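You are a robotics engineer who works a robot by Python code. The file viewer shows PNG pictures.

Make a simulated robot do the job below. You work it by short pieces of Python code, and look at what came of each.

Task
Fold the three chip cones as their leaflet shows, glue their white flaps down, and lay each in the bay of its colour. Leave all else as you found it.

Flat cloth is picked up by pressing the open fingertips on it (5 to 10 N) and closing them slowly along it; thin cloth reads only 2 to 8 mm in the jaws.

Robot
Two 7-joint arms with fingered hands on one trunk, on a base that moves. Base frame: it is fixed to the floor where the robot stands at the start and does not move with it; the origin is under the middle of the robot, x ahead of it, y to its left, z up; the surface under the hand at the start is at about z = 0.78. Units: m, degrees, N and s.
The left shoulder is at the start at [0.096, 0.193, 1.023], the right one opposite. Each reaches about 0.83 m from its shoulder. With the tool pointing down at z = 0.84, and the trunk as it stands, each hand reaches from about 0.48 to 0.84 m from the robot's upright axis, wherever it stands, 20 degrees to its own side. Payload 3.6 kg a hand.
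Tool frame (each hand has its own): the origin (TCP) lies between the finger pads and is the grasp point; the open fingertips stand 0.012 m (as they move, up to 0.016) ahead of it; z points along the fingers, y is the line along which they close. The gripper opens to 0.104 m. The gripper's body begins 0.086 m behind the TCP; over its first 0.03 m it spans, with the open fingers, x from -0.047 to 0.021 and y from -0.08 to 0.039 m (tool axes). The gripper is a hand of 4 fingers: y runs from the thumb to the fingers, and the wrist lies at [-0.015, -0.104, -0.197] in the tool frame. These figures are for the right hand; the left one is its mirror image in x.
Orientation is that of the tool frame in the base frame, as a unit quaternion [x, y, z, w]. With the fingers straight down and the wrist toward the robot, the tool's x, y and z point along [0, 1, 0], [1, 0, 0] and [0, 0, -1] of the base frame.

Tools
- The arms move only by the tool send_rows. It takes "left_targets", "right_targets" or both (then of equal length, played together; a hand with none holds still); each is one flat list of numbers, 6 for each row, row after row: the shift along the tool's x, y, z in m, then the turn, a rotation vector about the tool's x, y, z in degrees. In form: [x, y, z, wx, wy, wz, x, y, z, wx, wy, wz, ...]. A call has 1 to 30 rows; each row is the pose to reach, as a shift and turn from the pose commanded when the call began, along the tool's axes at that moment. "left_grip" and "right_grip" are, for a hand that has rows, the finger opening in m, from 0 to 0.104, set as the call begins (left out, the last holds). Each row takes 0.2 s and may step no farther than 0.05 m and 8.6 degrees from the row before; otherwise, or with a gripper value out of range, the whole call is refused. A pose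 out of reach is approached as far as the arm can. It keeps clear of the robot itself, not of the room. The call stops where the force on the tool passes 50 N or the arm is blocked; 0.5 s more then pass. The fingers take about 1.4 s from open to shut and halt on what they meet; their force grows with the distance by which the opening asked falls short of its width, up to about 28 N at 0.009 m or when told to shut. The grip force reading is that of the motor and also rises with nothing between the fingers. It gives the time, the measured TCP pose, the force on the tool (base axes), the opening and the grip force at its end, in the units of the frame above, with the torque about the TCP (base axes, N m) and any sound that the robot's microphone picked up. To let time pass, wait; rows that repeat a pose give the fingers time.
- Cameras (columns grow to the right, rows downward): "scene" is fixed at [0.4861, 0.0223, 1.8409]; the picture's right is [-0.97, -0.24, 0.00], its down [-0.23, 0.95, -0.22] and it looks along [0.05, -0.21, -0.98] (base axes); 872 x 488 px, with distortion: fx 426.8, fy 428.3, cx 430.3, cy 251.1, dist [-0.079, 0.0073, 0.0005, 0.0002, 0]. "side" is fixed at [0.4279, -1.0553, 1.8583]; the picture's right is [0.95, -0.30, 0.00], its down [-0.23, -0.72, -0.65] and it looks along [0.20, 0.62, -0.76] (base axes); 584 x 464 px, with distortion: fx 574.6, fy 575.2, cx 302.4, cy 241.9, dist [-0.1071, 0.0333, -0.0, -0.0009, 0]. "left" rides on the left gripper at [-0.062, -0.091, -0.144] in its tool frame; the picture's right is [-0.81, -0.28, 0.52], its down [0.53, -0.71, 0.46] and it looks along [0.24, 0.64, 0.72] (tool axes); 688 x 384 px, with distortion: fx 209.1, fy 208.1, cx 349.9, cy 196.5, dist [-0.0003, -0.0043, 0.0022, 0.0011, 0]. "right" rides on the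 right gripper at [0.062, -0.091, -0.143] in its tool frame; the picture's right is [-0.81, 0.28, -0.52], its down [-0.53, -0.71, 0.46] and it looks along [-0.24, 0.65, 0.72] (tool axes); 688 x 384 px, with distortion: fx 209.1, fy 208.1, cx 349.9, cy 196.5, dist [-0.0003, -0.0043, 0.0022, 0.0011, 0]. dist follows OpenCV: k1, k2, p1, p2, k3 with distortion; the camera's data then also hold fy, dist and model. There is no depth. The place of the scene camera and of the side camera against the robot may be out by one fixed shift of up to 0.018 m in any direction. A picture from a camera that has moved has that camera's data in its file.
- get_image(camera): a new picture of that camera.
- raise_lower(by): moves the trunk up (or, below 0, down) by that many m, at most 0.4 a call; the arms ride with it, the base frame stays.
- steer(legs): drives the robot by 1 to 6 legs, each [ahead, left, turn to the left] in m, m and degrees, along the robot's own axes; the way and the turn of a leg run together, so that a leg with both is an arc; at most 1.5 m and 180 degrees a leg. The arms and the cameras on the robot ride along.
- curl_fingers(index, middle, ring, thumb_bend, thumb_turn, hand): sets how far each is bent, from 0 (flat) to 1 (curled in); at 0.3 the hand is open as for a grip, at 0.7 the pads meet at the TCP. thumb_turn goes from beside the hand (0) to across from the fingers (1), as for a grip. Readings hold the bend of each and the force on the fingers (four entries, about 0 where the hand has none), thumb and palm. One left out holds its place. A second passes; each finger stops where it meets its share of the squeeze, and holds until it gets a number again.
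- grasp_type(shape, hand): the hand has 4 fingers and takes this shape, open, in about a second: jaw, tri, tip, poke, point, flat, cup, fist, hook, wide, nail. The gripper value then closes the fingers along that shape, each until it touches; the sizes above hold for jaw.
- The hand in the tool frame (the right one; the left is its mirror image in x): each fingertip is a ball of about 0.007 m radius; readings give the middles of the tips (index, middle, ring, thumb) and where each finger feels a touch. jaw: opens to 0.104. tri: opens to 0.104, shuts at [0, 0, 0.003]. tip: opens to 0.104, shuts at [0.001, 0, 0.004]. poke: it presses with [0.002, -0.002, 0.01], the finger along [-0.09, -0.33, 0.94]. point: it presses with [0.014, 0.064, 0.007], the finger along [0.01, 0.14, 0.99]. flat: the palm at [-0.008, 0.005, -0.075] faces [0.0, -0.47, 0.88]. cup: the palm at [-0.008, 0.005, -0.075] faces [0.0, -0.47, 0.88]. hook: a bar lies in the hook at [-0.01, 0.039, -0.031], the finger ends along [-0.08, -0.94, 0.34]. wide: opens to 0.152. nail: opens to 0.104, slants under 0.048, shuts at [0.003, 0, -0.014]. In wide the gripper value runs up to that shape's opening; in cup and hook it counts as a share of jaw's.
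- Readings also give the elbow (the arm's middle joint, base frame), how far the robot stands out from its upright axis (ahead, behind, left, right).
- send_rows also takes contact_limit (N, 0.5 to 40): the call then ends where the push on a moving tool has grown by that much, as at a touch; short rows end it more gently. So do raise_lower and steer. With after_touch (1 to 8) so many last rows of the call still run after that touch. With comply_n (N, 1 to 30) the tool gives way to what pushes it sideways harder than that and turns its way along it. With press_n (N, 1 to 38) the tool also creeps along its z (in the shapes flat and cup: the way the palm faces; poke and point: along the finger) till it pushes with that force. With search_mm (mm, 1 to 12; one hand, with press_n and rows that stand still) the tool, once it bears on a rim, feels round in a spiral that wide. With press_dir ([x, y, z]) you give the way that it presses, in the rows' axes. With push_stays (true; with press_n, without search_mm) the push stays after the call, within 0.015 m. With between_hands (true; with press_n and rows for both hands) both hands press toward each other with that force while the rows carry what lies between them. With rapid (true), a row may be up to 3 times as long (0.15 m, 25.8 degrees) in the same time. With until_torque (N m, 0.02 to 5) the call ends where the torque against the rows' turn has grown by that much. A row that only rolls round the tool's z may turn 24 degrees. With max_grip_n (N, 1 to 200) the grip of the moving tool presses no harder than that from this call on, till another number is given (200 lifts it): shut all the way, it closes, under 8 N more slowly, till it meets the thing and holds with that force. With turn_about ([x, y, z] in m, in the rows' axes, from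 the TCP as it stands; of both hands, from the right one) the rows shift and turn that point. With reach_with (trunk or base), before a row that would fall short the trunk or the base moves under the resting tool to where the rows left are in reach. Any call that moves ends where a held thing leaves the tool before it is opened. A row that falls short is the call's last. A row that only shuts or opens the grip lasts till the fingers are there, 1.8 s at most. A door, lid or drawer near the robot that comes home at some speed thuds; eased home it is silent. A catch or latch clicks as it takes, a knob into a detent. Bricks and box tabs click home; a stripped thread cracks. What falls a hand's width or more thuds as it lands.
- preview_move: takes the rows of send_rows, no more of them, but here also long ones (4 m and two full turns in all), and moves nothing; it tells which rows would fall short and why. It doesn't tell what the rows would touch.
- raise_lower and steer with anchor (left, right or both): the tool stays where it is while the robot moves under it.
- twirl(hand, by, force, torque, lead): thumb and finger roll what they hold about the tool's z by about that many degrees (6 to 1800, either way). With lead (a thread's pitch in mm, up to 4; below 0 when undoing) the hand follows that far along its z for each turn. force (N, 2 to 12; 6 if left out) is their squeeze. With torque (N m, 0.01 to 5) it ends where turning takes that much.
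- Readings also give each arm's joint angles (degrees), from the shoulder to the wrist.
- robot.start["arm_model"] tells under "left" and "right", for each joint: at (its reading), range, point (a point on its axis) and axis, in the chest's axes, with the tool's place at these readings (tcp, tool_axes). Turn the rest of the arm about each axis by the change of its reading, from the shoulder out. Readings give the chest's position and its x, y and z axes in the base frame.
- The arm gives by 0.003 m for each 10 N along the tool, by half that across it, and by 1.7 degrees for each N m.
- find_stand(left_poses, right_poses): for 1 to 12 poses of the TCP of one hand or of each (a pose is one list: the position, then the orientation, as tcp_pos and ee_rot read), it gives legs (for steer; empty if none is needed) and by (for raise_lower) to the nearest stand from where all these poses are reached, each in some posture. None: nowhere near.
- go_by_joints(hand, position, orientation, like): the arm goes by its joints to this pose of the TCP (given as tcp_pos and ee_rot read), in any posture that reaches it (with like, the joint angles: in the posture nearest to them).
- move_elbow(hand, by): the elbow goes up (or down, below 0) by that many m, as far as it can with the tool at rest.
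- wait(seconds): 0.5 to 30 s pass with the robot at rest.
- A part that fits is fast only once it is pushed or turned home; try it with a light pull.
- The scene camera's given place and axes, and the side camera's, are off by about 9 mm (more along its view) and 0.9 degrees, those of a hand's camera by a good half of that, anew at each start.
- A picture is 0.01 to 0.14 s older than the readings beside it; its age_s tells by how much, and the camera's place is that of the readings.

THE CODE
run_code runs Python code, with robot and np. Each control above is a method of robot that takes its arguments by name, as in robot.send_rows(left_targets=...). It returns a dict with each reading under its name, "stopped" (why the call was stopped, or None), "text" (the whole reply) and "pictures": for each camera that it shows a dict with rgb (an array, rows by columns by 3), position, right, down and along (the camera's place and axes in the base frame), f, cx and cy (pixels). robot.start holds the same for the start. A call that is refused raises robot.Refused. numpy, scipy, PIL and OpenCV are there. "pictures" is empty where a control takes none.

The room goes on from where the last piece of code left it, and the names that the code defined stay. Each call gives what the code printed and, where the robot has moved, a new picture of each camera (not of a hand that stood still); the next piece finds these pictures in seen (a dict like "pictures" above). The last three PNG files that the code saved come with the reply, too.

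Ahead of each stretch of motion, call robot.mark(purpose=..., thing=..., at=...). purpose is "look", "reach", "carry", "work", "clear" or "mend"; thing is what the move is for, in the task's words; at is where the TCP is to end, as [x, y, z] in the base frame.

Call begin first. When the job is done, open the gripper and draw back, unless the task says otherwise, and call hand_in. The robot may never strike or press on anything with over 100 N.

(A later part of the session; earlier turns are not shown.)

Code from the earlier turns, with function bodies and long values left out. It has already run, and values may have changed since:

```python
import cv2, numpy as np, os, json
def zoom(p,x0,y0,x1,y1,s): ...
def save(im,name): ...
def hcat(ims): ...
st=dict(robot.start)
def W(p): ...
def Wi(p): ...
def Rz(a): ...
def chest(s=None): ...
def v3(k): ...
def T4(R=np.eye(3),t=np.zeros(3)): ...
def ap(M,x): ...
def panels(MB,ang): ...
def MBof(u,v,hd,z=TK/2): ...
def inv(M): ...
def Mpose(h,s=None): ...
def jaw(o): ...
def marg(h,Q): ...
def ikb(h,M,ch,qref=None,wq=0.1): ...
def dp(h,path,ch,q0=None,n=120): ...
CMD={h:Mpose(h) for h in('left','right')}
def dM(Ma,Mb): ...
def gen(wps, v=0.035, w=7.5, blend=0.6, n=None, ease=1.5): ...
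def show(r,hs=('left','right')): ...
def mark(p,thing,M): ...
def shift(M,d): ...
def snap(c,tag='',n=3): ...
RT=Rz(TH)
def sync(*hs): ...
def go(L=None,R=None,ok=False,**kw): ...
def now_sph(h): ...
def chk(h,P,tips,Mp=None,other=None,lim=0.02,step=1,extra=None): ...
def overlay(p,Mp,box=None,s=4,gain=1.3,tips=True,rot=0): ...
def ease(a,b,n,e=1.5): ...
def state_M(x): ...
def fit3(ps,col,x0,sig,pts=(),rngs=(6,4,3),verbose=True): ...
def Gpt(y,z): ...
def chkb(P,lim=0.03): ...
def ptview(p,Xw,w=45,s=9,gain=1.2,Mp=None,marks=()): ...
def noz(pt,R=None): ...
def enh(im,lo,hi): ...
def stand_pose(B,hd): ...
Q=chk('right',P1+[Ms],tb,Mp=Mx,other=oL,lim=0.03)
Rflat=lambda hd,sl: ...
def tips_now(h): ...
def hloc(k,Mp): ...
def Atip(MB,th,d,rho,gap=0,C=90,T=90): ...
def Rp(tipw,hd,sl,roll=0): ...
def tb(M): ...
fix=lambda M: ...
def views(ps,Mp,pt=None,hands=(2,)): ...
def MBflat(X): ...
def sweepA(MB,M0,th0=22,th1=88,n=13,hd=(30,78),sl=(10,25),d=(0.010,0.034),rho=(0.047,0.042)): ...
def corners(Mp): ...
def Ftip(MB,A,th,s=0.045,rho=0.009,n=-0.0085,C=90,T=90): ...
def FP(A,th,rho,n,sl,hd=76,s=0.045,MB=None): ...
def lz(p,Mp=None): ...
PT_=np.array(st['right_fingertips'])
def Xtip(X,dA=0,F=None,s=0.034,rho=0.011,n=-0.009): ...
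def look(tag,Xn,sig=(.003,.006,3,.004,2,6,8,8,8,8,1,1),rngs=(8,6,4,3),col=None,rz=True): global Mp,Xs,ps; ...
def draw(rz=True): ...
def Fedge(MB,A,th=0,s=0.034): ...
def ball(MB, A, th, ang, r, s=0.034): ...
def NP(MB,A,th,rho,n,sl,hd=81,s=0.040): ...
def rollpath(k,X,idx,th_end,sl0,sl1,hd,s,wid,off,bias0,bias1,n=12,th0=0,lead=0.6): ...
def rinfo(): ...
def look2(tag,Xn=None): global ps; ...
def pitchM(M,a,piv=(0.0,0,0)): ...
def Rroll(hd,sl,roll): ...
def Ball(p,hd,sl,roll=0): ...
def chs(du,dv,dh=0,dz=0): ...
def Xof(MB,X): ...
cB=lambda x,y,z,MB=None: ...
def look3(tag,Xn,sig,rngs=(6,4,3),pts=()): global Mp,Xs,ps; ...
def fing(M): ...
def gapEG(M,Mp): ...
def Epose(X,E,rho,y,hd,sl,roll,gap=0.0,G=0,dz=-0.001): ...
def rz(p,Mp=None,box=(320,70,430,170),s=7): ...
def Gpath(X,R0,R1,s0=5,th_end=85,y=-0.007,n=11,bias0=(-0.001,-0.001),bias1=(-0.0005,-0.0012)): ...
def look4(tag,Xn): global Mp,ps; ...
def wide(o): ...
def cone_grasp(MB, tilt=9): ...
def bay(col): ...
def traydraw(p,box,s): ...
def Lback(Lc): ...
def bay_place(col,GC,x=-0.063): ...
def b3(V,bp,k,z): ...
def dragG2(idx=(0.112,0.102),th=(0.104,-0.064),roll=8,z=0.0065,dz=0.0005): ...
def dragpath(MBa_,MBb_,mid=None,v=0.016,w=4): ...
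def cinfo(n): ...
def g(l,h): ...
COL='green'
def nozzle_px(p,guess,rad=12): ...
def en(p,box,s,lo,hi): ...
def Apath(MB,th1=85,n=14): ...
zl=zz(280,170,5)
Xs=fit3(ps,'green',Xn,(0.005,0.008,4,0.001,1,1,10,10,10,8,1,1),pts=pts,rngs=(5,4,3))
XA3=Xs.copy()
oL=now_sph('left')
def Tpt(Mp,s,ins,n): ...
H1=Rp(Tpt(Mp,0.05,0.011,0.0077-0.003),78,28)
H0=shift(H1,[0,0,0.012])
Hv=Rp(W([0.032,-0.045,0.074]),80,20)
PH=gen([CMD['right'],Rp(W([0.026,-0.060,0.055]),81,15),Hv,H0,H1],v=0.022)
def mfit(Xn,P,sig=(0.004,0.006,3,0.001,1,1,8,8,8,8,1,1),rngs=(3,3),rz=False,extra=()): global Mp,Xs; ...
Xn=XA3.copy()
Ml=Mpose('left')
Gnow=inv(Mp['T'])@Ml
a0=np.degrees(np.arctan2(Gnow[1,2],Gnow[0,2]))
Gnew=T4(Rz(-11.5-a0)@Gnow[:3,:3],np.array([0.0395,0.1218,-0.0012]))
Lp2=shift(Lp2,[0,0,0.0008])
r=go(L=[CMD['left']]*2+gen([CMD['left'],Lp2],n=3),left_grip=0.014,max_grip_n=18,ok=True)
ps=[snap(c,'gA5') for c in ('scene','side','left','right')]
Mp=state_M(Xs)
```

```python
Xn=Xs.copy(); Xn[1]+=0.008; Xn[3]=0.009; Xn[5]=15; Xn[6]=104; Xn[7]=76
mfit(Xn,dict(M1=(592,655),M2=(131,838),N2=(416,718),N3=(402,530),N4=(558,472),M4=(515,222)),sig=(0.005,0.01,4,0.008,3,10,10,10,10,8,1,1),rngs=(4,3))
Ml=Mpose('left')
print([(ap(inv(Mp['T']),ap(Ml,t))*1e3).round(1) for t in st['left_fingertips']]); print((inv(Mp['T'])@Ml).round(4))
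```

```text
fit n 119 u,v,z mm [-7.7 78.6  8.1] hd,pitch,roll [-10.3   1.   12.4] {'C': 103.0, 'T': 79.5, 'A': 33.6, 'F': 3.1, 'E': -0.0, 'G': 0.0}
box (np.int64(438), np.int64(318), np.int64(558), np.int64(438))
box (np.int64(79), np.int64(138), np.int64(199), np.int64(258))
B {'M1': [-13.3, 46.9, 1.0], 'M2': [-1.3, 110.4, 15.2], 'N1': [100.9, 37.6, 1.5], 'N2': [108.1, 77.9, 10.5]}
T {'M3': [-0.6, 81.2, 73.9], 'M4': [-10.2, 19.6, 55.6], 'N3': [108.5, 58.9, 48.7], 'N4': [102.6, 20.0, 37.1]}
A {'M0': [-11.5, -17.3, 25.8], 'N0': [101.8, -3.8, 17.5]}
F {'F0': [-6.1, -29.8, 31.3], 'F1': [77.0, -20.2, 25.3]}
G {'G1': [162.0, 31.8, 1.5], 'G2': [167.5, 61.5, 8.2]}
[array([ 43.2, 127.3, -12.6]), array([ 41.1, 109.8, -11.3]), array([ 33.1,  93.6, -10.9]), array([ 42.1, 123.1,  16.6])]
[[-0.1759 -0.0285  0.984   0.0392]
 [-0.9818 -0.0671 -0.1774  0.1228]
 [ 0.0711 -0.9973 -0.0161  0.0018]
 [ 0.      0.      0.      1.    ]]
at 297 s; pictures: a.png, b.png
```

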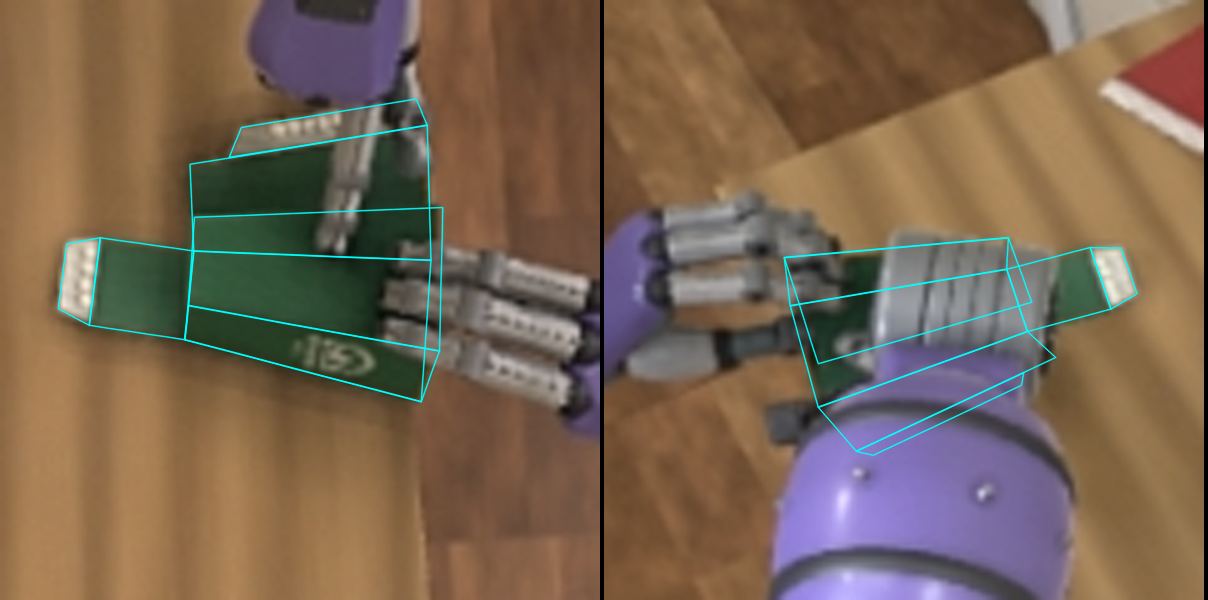

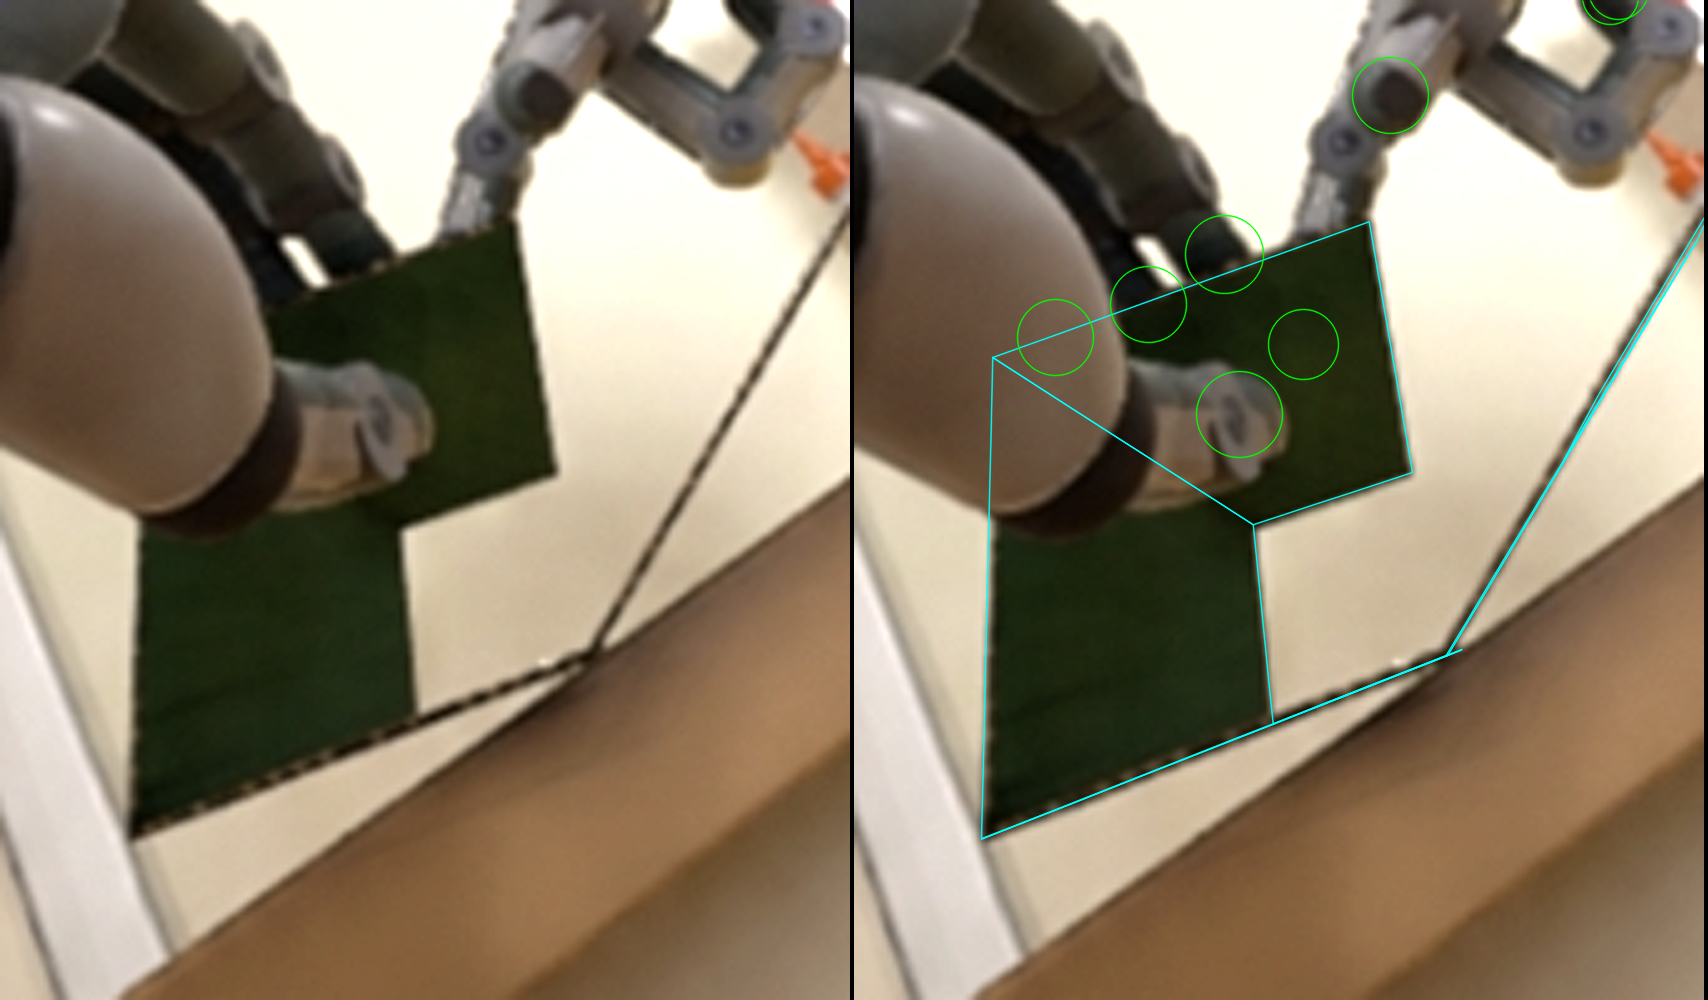

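```python
Lq=shift(CMD['left'],[0,0,0.0015])
mark('mend','green chip cone',Lq)
r=go(L=[Lq]*4,left_grip=0,max_grip_n=18,ok=True)
print(st['left_bend'],st['left_fingertips'])
ps=[snap(c,'gA6') for c in ('scene','side','left','right')]
Mp=state_M(Xs); draw(rz=False)
```

```text
t 298.5 stopped: None
 left: uvz [ 7.1 51.7 62.7] err [-0.5  2.7 -0.2] 0.3deg F [-0.  -0.1  0.9] open 0.0 grip 17.5 ff [10.6, 2.8, 3.1, 0.1, 17.1, 0.1] q [73, 57, -66, 108, -99, -39, 144] el [-411.  317.   88.]
  left_mean force: [0.1, 0.04, 0.14] | left_touch: [[-0.0069, 0.0019, 0.0033], [0.01, -0.0001, 0.0027], [0.0278, -0.002, 0.0007], [-0.0001, -0.0006, 0.0035]] | right_mean force: [-0.07, -0.33, 0.53] | right_touch: [[0.0128, 0.0987, -0.0203], -, -, -] | left joints allow a turn about the tool's z of: [110.0, -200.0]
[0.7, 0.71, 0.71, 0.7, 1.0] [[-0.0062, 0.0056, 0.0035], [0.0106, 0.0061, 0.0033], [0.0286, 0.0029, 0.0002], [-0.0004, -0.0054, 0.0026]]
box (np.int64(438), np.int64(318), np.int64(558), np.int64(438))
box (np.int64(79), np.int64(138), np.int64(199), np.int64(258))
B {'M1': [-13.3, 46.9, 1.0], 'M2': [-1.3, 110.4, 15.2], 'N1': [100.9, 37.6, 1.5], 'N2': [108.1, 77.9, 10.5]}
T {'M3': [-0.6, 81.2, 73.9], 'M4': [-10.2, 19.6, 55.6], 'N3': [108.5, 58.9, 48.7], 'N4': [102.6, 20.0, 37.1]}
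A {'M0': [-11.5, -17.3, 25.8], 'N0': [101.8, -3.8, 17.5]}
F {'F0': [-6.1, -29.8, 31.3], 'F1': [77.0, -20.2, 25.3]}
G {'G1': [162.0, 31.8, 1.5], 'G2': [167.5, 61.5, 8.2]}
at 298 s; pictures: scene, left, side, a.png, b.png
```

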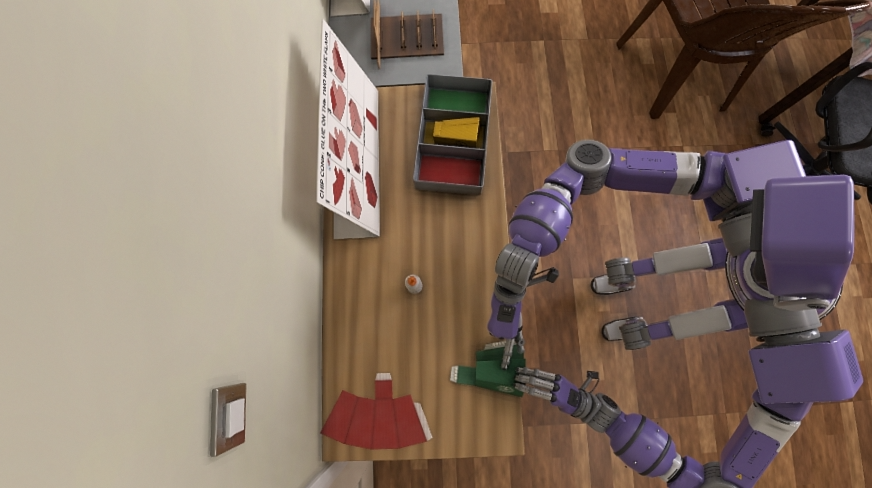

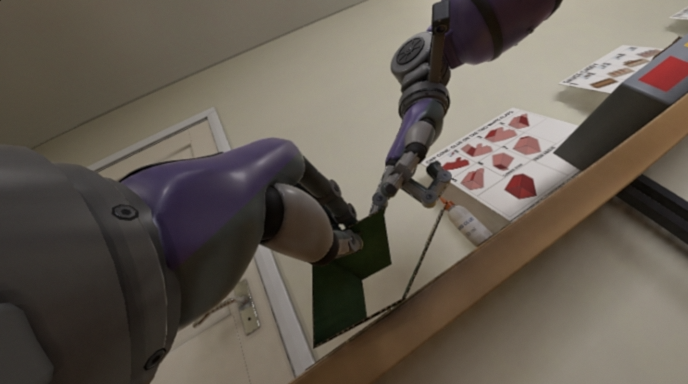

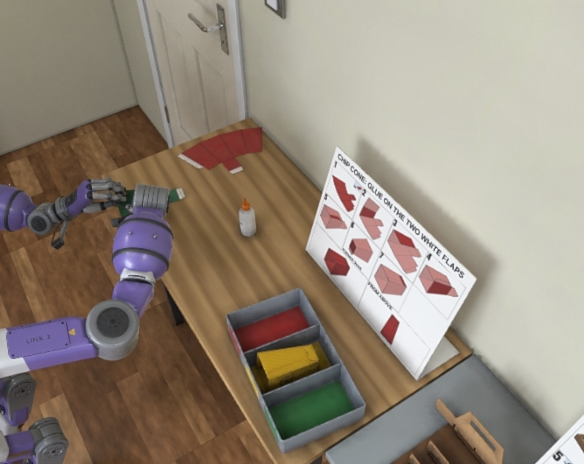

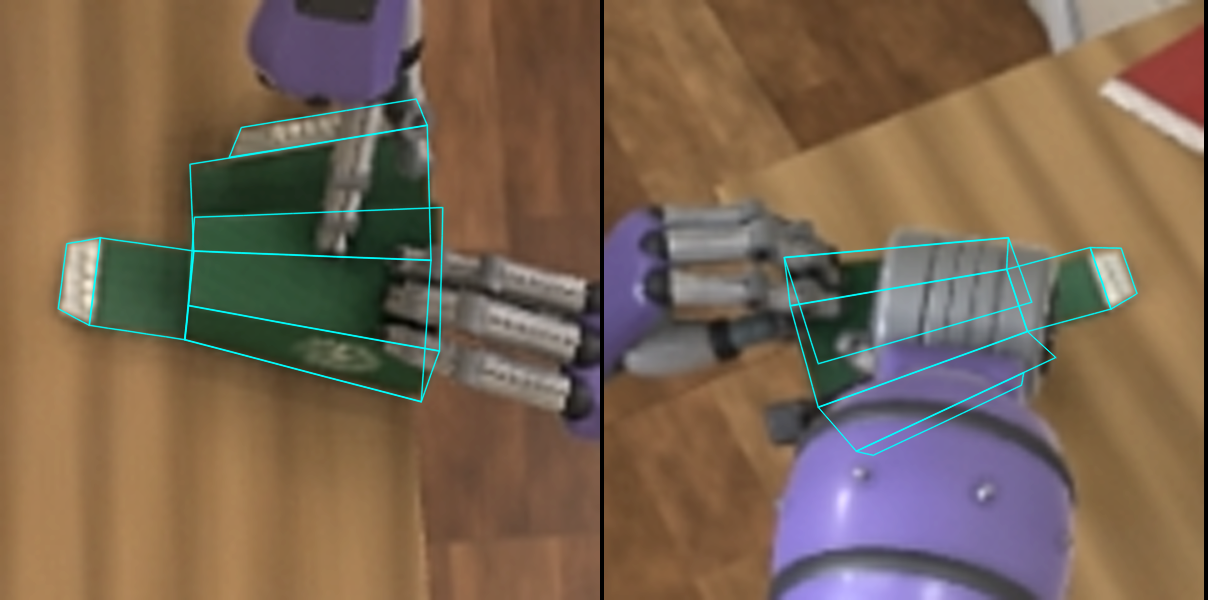

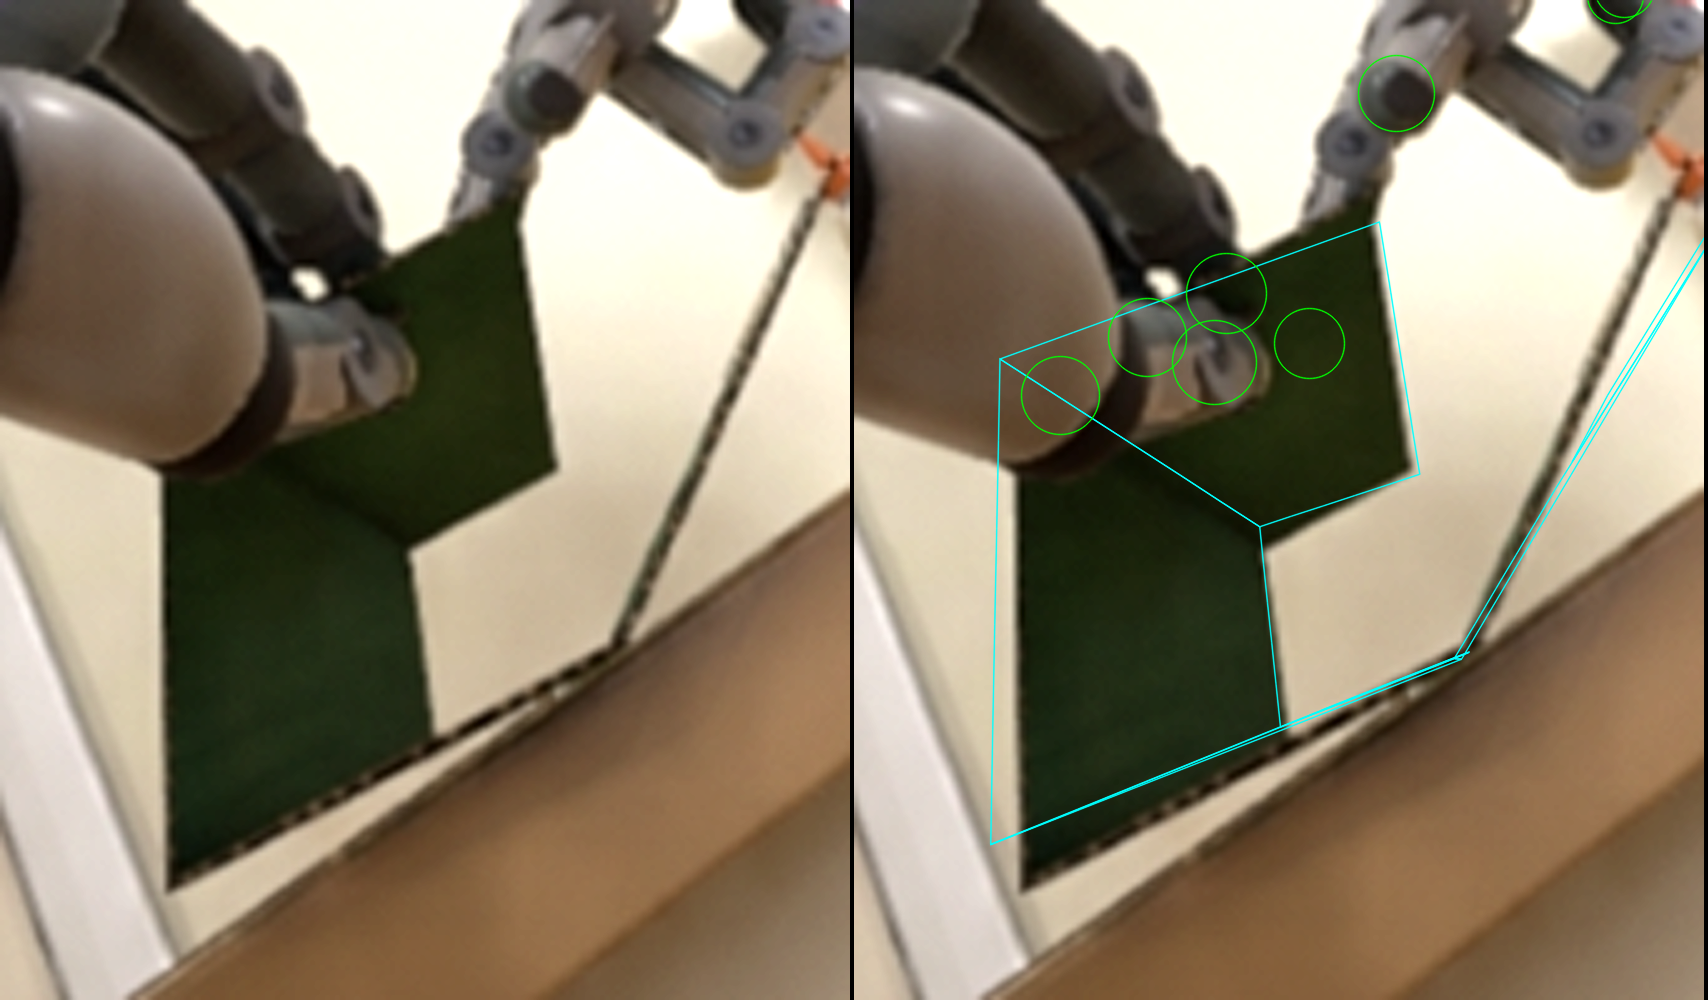

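```python
Xn=Xs.copy(); Xn[1]-=0.002; Xn[3]=0.005; Xn[5]=6; Xn[7]=75
mfit(Xn,dict(M1=(617,648),M2=(167,890),N2=(433,740),N3=(409,549),N4=(557,468),M4=(516,196)),sig=(0.005,0.01,4,0.008,3,10,10,10,10,8,1,1),rngs=(4,3))
Ml=Mpose('left'); GTn=inv(Mp['T'])@Ml
print([(ap(GTn,t)*1e3).round(1) for t in st['left_fingertips']]); print(GTn.round(4))
ch=chest()
EK=[(35,.052,-.019,63,30,3,.001),(35,.058,-.011,64,27,7,.001),(44,.0605,-.007,65,25,11,0),(58,.062,-.006,68,24,14,0),(72,.063,-.006,70,23,15,0),(85,.0635,-.006,72,22,15,0)]
def reachE(u,v,hd):
    X=np.array([u,v,hd,0.001,0,0,89.4,89.4,89.4,90,0,0.]); MBq=MBof(u,v,hd)
    P=[Ball(cB(0.158,-0.014,0.011,MBq),63,33)]+[Epose(X,*k) for k in EK]
    Q=dp('right',P,ch)
    Lm=panels(MBq,dict(C=89.4,T=89.4))['T']@GTn
    return Q,Lm
Q,Lm=reachE(-0.004,0.05,-12); print(type(Q),[np.round(x) if hasattr(x,'shape') else x for x in Q] if isinstance(Q,tuple) else np.round(Q))
print(ikb('left',Lm,ch))
```

```text
fit n 114 u,v,z mm [-8.5 76.9  5.1] hd,pitch,roll [-9.5  0.6  6.7] {'C': 106.9, 'T': 72.3, 'A': 33.2, 'F': 4.1, 'E': -0.0, 'G': 0.0}
box (np.int64(439), np.int64(319), np.int64(559), np.int64(439))
box (np.int64(79), np.int64(138), np.int64(199), np.int64(258))
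B {'M1': [-13.6, 44.6, 1.2], 'M2': [-2.6, 109.4, 9.0], 'N1': [100.7, 37.2, 1.3], 'N2': [107.4, 78.3, 6.2]}
T {'M3': [-1.9, 82.2, 68.7], 'M4': [-9.2, 18.2, 60.3], 'N3': [107.7, 60.6, 45.1], 'N4': [103.2, 20.2, 39.7]}
A {'M0': [-10.5, -17.0, 31.7], 'N0': [102.4, -2.5, 21.0]}
F {'F0': [-4.8, -28.8, 38.5], 'F1': [78.0, -18.4, 30.8]}
G {'G1': [161.9, 32.4, 1.2], 'G2': [167.0, 62.7, 4.8]}
[array([ 42.6, 125.5,  -5.3]), array([ 39.5, 109.1,  -7.2]), array([33.2, 91.7, -5.6]), array([ 40.3, 119.1,   5.1])]
[[-0.173   0.032   0.9844  0.0379]
 [-0.9814  0.0793 -0.175   0.1196]
 [-0.0836 -0.9963  0.0177 -0.0003]
 [ 0.      0.      0.      1.    ]]
Traceback (most recent call last):
  File "code196", line 13, in <module>
    Q,Lm=reachE(-0.004,0.05,-12); print(type(Q),[np.round(x) if hasattr(x,'shape') else x for x in Q] if isinstance(Q,tuple) else np.round(Q))
         ~~~~~~^^^^^^^^^^^^^^^^^
  File "code196", line 10, in reachE
    Q=dp('right',P,ch)
  File "code13", line 33, in dp
    Qs=[ikall(h,M,ch,n) for M in path]
        ~~~~~^^^^^^^^^^
  File "code13", line 16, in ikall
    a=ARM[h]; ax=a['ax']; Rt=ch[1].T@M[:3,:3]; pt=ch[1].T@(M[:3,3]-ch[0]); Rg=Rt@a['R'].T
                                     ~^^^^^^^
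TypeError: tuple indices must be integers or slices, not tuple
at 298 s; pictures: a.png, b.png
```

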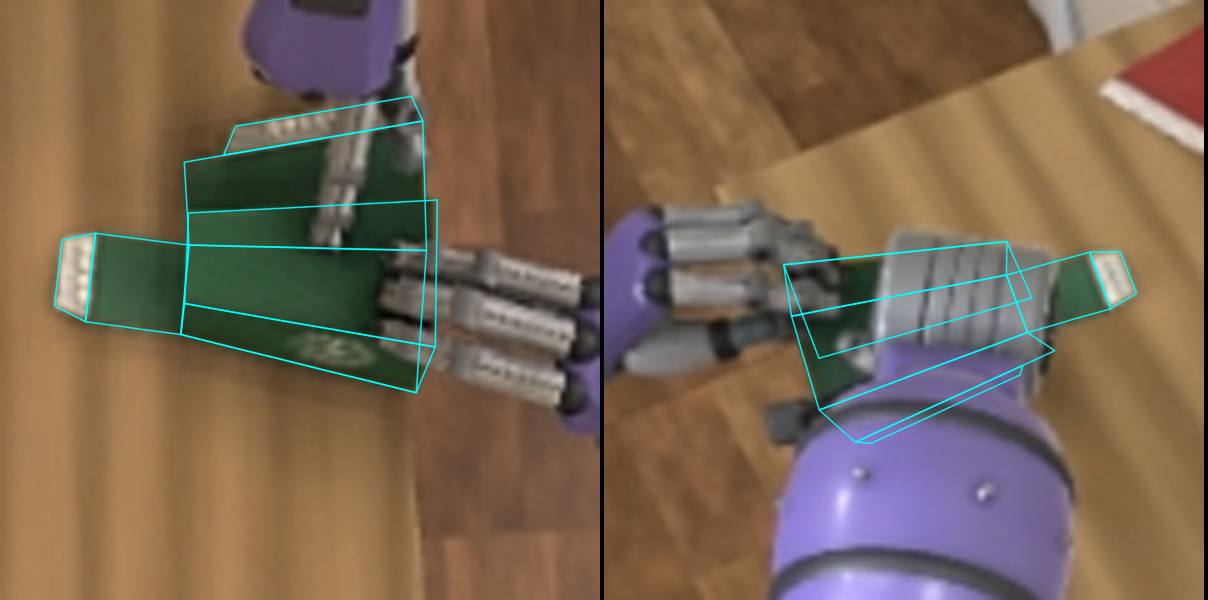

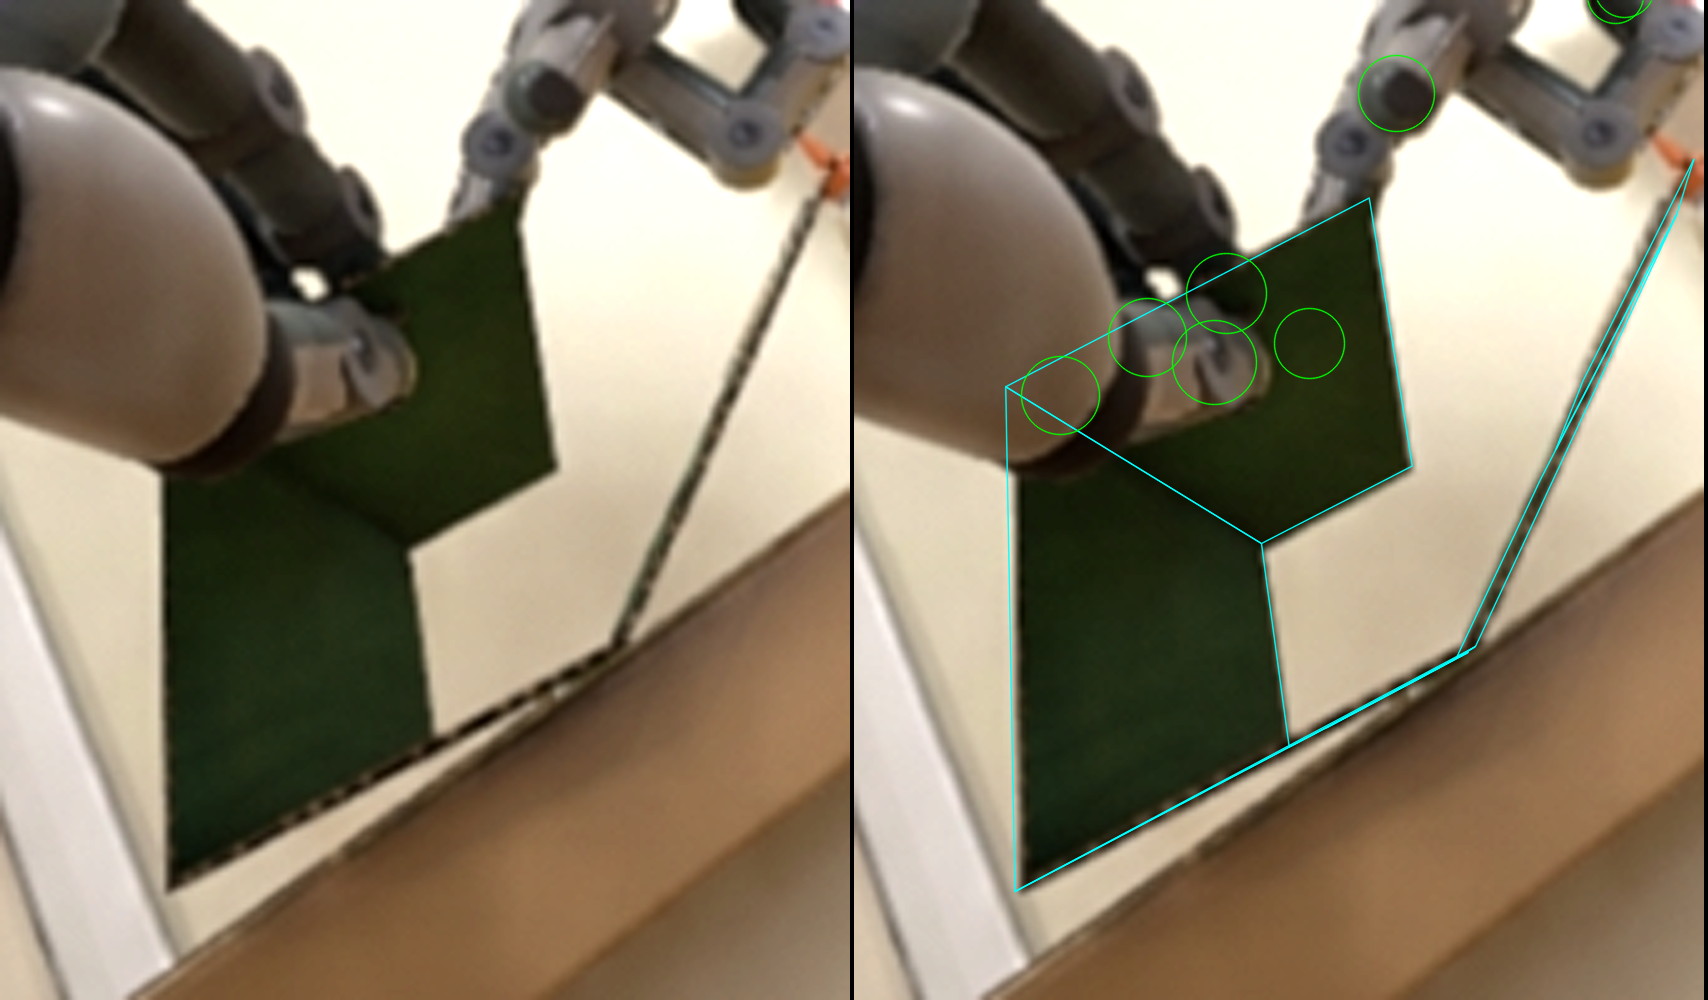

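```python
X=np.array([-0.004,0.05,-12,0.001,0,0,89.4,89.4,89.4,90,0,0.]); e=Epose(X,*EK[0]); print([type(x) for x in e],[getattr(x,'shape',None) for x in e])
def reachE(u,v,hd,dh=0):
    X=np.array([u,v,hd,0.001,0,0,89.4,89.4,89.4,90,0,0.]); MBq=MBof(u,v,hd)
    P=[Ball(cB(0.158,-0.014,0.011,MBq),63+dh,33)]+[Epose(X,k[0],k[1],k[2],k[3]+dh,*k[4:])[0] for k in EK]
    X2=X.copy(); X2[10]=84.5
    P.append(Ball(cB(0.105,-0.007,0.053,MBq),78+dh,36,-15))
    Lm=panels(MBq,dict(C=89.4,T=89.4))['T']@GTn
    out=[]
    for m in P:
        q=ikb('right',m,ch); out.append(None if q is None else q)
    return out,ikb('left',Lm,ch),ikb('right',cone_grasp(MBq),ch)
for c in ((-0.004,0.05,-12,0),(-0.004,0.077,-10,0),(-0.004,0.077,-16,-4),(-0.004,0.065,-14,-2)):
    o,l,g_=reachE(*c)
    def mm(q,h='right'):
        if q is None: return None
        if isinstance(q,tuple): return [np.round(x).tolist() for x in q]
        return np.round(q).tolist(), np.round(marg(h,np.array([q])),0).tolist()
    print(c); [print('  ',mm(q)) for q in (o[0],o[2],o[-2],o[-1])]; print('  L',mm(l,'left'),'grasp',mm(g_))
```

```text
[<class 'numpy.ndarray'>, <class 'float'>] [(4, 4), None]
(-0.004, 0.05, -12, 0)
   [[108.0, 13.0, -54.0, 53.0, 70.0, -73.0, -26.0], 36.0]
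   [[108.0, 12.0, -52.0, 47.0, 76.0, -69.0, -29.0], 35.0]
   [[108.0, 17.0, -54.0, 56.0, 89.0, -71.0, -26.0], 40.0]
   [[115.0, 13.0, -60.0, 57.0, 75.0, -77.0, -45.0], 36.0]
  L [[44.0, 4.0, 7.0, 103.0, 108.0, -39.0, -91.0], 27.0] grasp [[129.0, -11.0, -90.0, 46.0, 65.0, -85.0, 77.0], 12.0]
(-0.004, 0.077, -10, 0)
   [[110.0, 7.0, -54.0, 46.0, 68.0, -72.0, -26.0], 30.0]
   [[109.0, 7.0, -51.0, 41.0, 74.0, -68.0, -29.0], 30.0]
   [[109.0, 12.0, -54.0, 51.0, 87.0, -70.0, -26.0], 35.0]
   [[116.0, 7.0, -59.0, 51.0, 73.0, -76.0, -45.0], 30.0]
  L [[44.0, 2.0, 13.0, 102.0, 106.0, -42.0, -89.0], 25.0] grasp [[130.0, -19.0, -91.0, 33.0, 66.0, -81.0, 71.0], 4.0]
(-0.004, 0.077, -16, -4)
   [[108.0, 12.0, -56.0, 57.0, 66.0, -72.0, -17.0], 35.0]
   [[106.0, 13.0, -54.0, 54.0, 72.0, -67.0, -19.0], 36.0]
   [[107.0, 17.0, -56.0, 62.0, 85.0, -68.0, -17.0], 40.0]
   [[115.0, 11.0, -61.0, 60.0, 72.0, -76.0, -37.0], 34.0]
  L [[48.0, 3.0, 15.0, 98.0, 107.0, -50.0, -87.0], 26.0] grasp [[129.0, -20.0, -91.0, 32.0, 65.0, -84.0, 76.0], 3.0]
(-0.004, 0.065, -14, -2)
   [[108.0, 12.0, -55.0, 55.0, 68.0, -72.0, -21.0], 35.0]
   [[107.0, 13.0, -53.0, 51.0, 74.0, -68.0, -24.0], 36.0]
   [[108.0, 17.0, -55.0, 59.0, 87.0, -69.0, -22.0], 40.0]
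   [[115.0, 12.0, -60.0, 58.0, 73.0, -77.0, -41.0], 35.0]
  L [[46.0, 2.0, 12.0, 100.0, 106.0, -46.0, -88.0], 25.0] grasp [[130.0, -15.0, -91.0, 39.0, 65.0, -84.0, 77.0], 8.0]
at 298 s; pictures: none, as the robot has not moved
```

```python
X0=Xs.copy()
def Xflat_from(X0):
    M0=state_M(X0)['B']; a=Wi(ap(M0,v3('M1'))); b=Wi(ap(M0,v3('N1')))
    hd=np.degrees(np.arctan2(*(b-a)[[1,0]]))-np.degrees(np.arctan2(*(np.array(v3('N1'))-np.array(v3('M1')))[[1,0]]))
    o=a-Rz(hd)@np.array(v3('M1'))
    X=X0.copy(); X[:6]=[o[0],o[1],hd,0.001,0,0]; return X
X1=Xflat_from(X0); print(X1.round(4))
X2=X1.copy(); X2[6]=89; X2[7]=90
PL=[]
for t in ease(0,1,9):
    a=min(1,t/0.35); X=X0+(X1-X0)*a; X[6:8]=X0[6:8]+(X2[6:8]-X0[6:8])*t
    PL.append(shift(state_M(X)['T']@GTn,[0,0,-0.0016*min(1,t/0.4)]))
sync('left'); tl=np.array(st['left_fingertips'])
chk('left',PL,tl); print([tb(m).tolist() for m in PL])
MBq=MBflat(X2)
N0_=NP(MBq,33,0,0.0135+0.009,-0.002,13)
PR=gen([CMD['right'],shift(CMD['right'],RT@np.array([0,-0.008,0.014])),Rp(W([0.034,-0.030,0.071]),80,18),shift(N0_,RT@np.array([0,-0.004,0.008])),N0_],v=0.016)
print(len(PR),[(Wi(ap(m,PT_[0]))*1e3).round(0).tolist() for m in PR])
chk('right',PR,PT_,Mp=state_M(X2),other=now_sph('left'),lim=0.03)
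```

```text
[ -0.0085   0.0771  -9.5001   0.001    0.       0.     106.864   72.324   33.24     4.1069  -0.0393   0.0052]
left 9 rows margin 13 maxstep 5 (array([ 73.,  57., -66., 108., -99., -39., 145.]), array([ 91.,  60., -89., 103., -97., -51., 159.]))
    
[[7.3, 53.3, 62.7], [7.9, 58.4, 62.4], [8.6, 63.5, 61.7], [9.1, 66.9, 61.4], [9.6, 69.4, 61.8], [10.0, 71.9, 62.1], [10.5, 74.4, 62.3], [11.0, 76.8, 62.4], [11.1, 77.7, 62.4]]
8 [[42.0, 26.0, 63.0], [43.0, 16.0, 72.0], [40.0, 1.0, 72.0], [37.0, -15.0, 71.0], [34.0, -28.0, 68.0], [33.0, -36.0, 60.0], [32.0, -38.0, 48.0], [32.0, -36.0, 44.0]]
right 8 rows margin 46 maxstep 4 (array([113.,  25., -67.,  78.,  88., -69., -24.]), array([ 96.,  37., -56.,  84.,  97., -59., -43.]))
    T:9(idx7@0) other:24(idx7/idx7@0) F:9(idx7@7) A:22(idx7@7) table:27(mid4@7)
at 298 s; pictures: none, as the robot has not moved
```

```python
L_=[CMD['left']]+PL+[PL[-1]]; R_=PR+[PR[-1]]*(len(L_)-len(PR))
mark('mend','green chip cone',PL[-1])
r=go(L=L_,R=R_,ok=True)
ps=[snap(c,'gA7') for c in ('scene','side','left','right')]
Xs=X2.copy(); Mp=state_M(Xs); draw(rz=False)
```

```text
t 300.8 stopped: None
 left: uvz [12.  76.  63.7] err [ 0.9 -1.6  1.3] 0.4deg F [ 0.2 -0.1  3.6] open 0.0 grip 18.0 ff [11.9, 4.9, 3.2, 0.0, 15.4, 0.0] q [75, 58, -68, 102, -106, -43, 162] el [-409.  326.  100.]
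 right: uvz [  30.7 -121.4   -5.4] err [ 0.3  2.  -0.1] 0.4deg F [ 0.3 -0.3  0.3] open 0.039 grip 0.0 ff [0.1, 0.0, 0.0, 0.0, 0.0, 0.0] q [98, 37, -60, 84, 99, -57, -43] el [-197. -459.  126.]
  left_touch: [[-0.0017, 0.0035, 0.0039], [0.0095, 0.0009, 0.0031], [0.0261, -0.0017, -0.0001], [0.0013, 0.0009, 0.0025]] | left joints allow a turn about the tool's z of: [120.0, -200.0] | right joints allow a turn about the tool's z of: [200.0, -90.0]
box (np.int64(438), np.int64(320), np.int64(558), np.int64(440))
box (np.int64(79), np.int64(139), np.int64(199), np.int64(259))
B {'M1': [-13.6, 44.6, 1.0], 'M2': [-2.5, 109.9, 1.0], 'N1': [100.7, 37.2, 1.0], 'N2': [107.4, 78.6, 1.0]}
T {'M3': [4.1, 109.2, 66.3], 'M4': [-7.1, 45.2, 66.0], 'N3': [111.6, 78.1, 43.5], 'N4': [104.7, 37.7, 43.3]}
A {'M0': [-10.2, -13.0, 38.5], 'N0': [102.6, 0.1, 25.2]}
F {'F0': [-4.5, -23.9, 46.6], 'F1': [78.3, -14.5, 37.0]}
G {'G1': [161.9, 32.4, 1.0], 'G2': [167.0, 62.9, 1.0]}
at 301 s; pictures: scene, right, left, side, a.png, b.png
```

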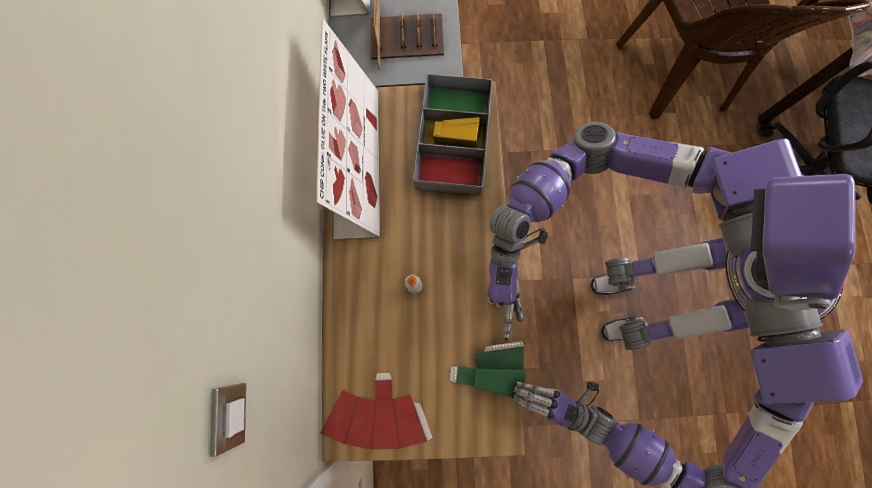

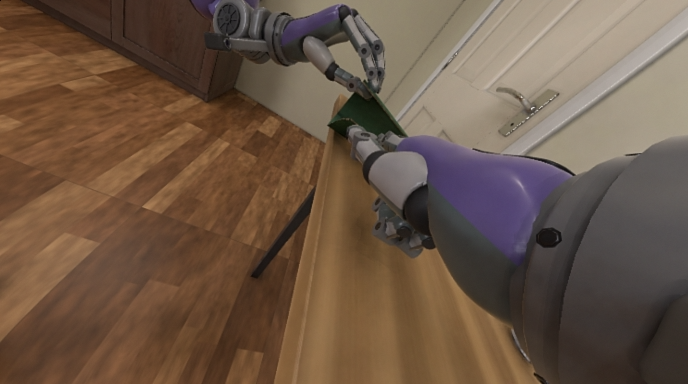

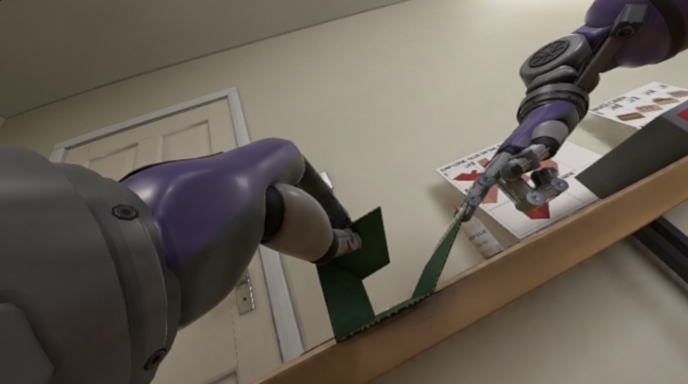

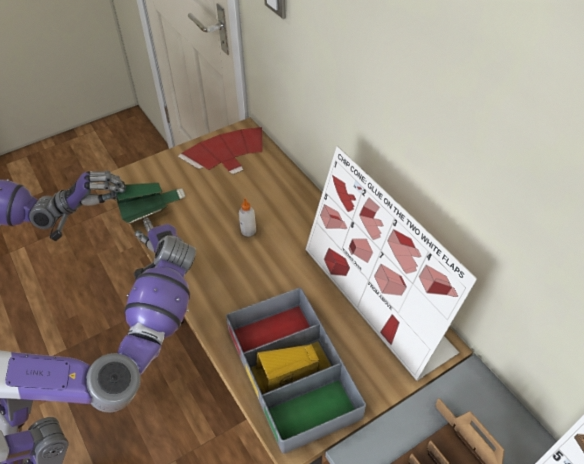

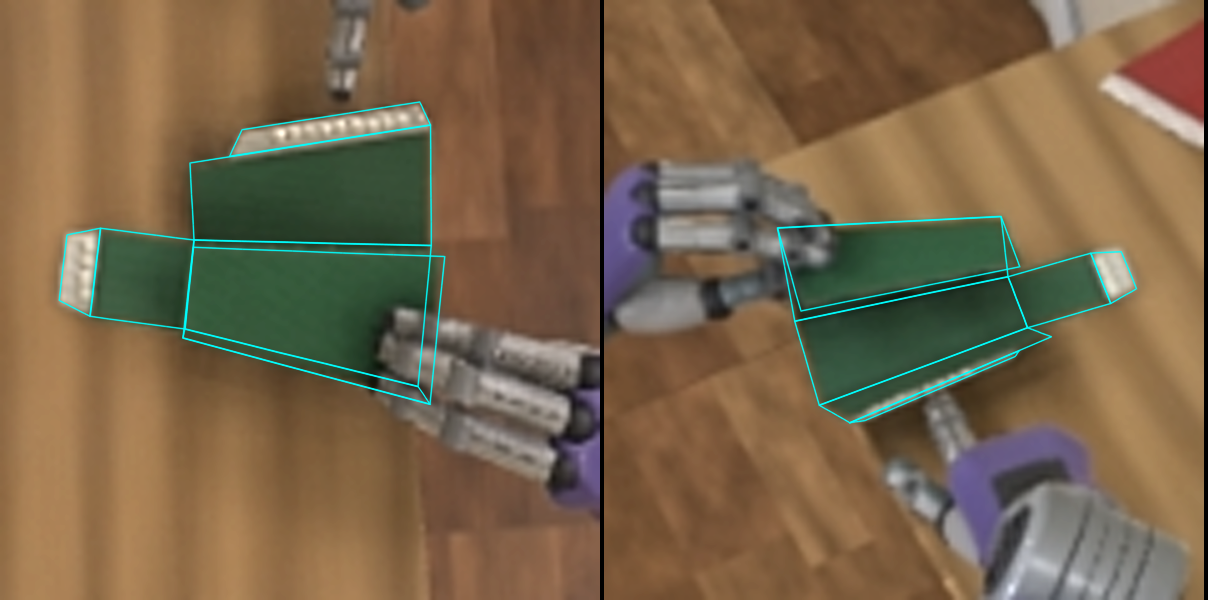

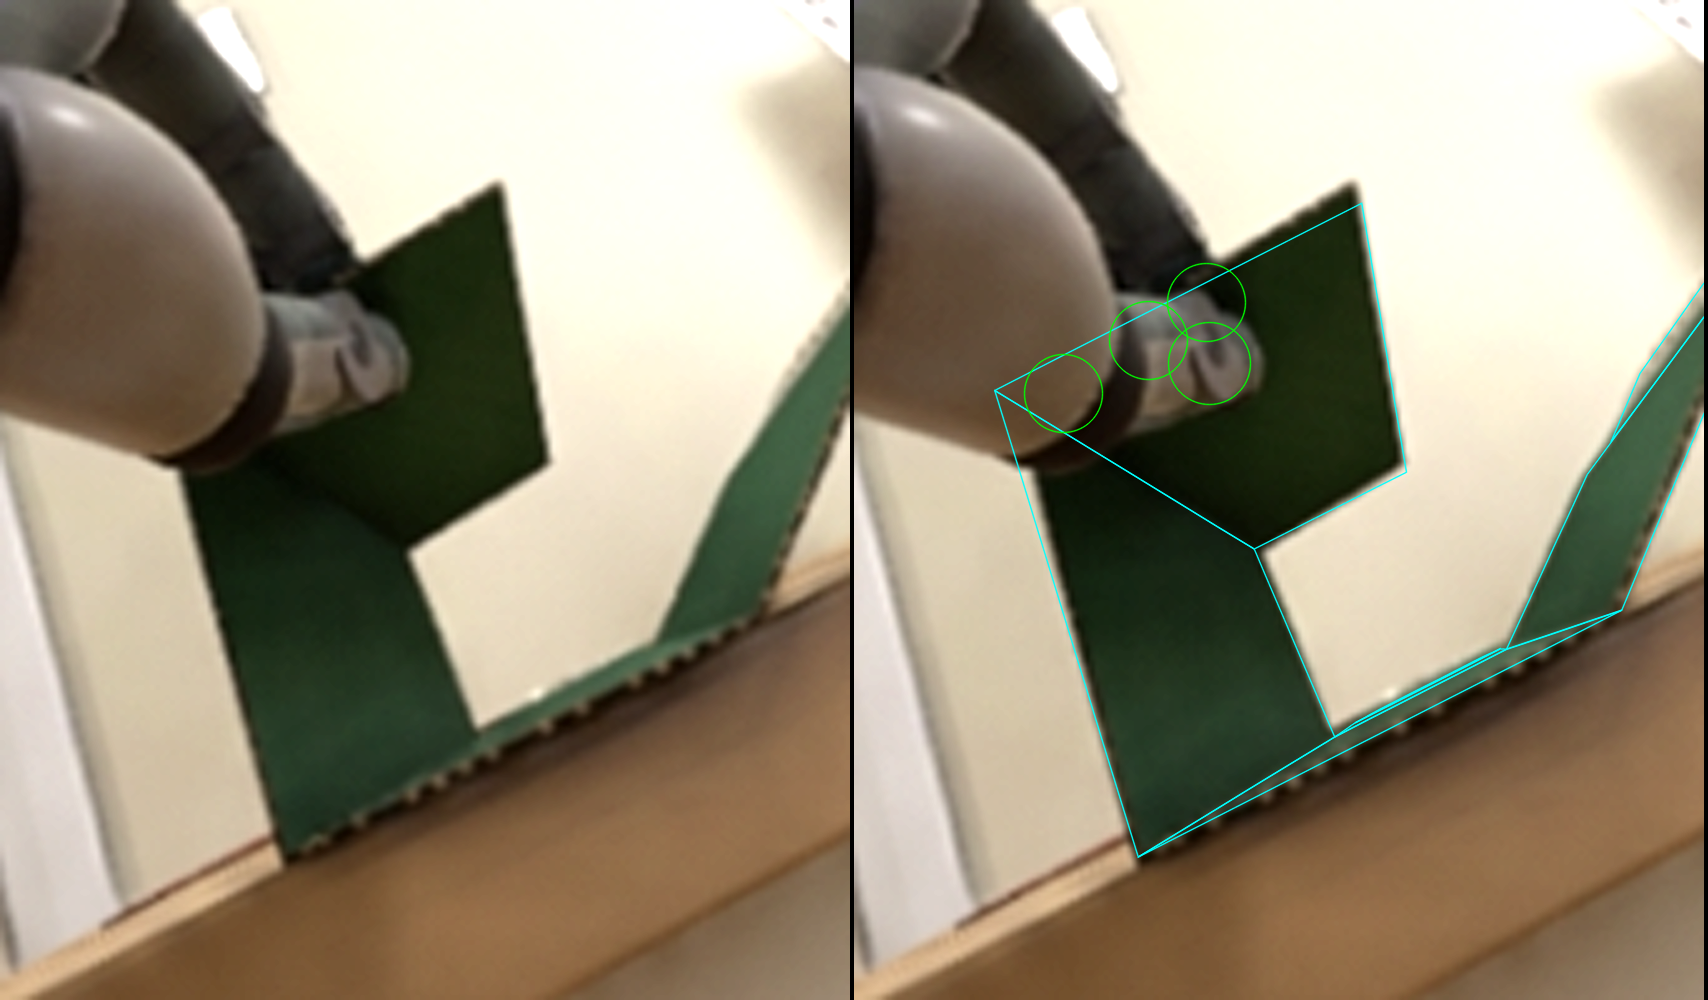

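```python
Xn=X2.copy(); Xn[6]=90.5; Xn[7]=86
mfit(Xn,dict(M1=(765,610),M2=(285,862),N1=(657,643),N2=(477,730),N3=(408,552),N4=(549,462),M4=(501,182)),rngs=(4,3))
Ml=Mpose('left'); GTn=inv(Mp['T'])@Ml
print([(ap(GTn,t)*1e3).round(1) for t in st['left_fingertips']]); print(GTn.round(4))
rinfo()
big=np.clip(zoom(ps[2],400,170,500,300,7)*1.5,0,255).astype(np.uint8)
save(hcat([big,overlay(ps[2],Mp,box=(400,170,500,300),s=7,gain=1.5)]),'c.png')
```

```text
fit n 359 u,v,z mm [-8.2 77.3  0.6] hd,pitch,roll [-9.7 -0.2 -0.3] {'C': 90.3, 'T': 85.0, 'A': 33.5, 'F': 4.3, 'E': 0.3, 'G': 0.0}
box (np.int64(438), np.int64(320), np.int64(558), np.int64(440))
box (np.int64(79), np.int64(139), np.int64(199), np.int64(259))
B {'M1': [-13.3, 44.8, 0.8], 'M2': [-2.1, 110.0, 0.5], 'N1': [101.0, 37.1, 1.2], 'N2': [107.7, 78.4, 1.0]}
T {'M3': [3.9, 108.2, 65.8], 'M4': [-6.4, 44.3, 69.9], 'N3': [111.5, 77.3, 43.5], 'N4': [105.2, 36.9, 46.1]}
A {'M0': [-10.2, -12.4, 39.1], 'N0': [102.7, 0.2, 25.9]}
F {'F0': [-4.6, -23.1, 47.3], 'F1': [78.3, -14.1, 37.9]}
G {'G1': [162.1, 32.1, 1.8], 'G2': [167.3, 62.6, 1.6]}
[array([ 44.5, 121.3,  -6. ]), array([ 40.9, 109.5,  -6.3]), array([33.8, 93.6, -5.6]), array([ 41.8, 117.8,   5.3])]
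[[-0.1671  0.0516  0.9846  0.0391]
 [-0.9749  0.1407 -0.1728  0.1196]
 [-0.1475 -0.9887  0.0268  0.0013]
 [ 0.      0.      0.      1.    ]]
tip [ 33.1 -33.8  45. ] touch None left ff [11.9, 4.9, 3.2, 0.0, 15.4, 0.0] [ 0.2 -0.1  3.6]
at 301 s; pictures: a.png, b.png, c.png
```

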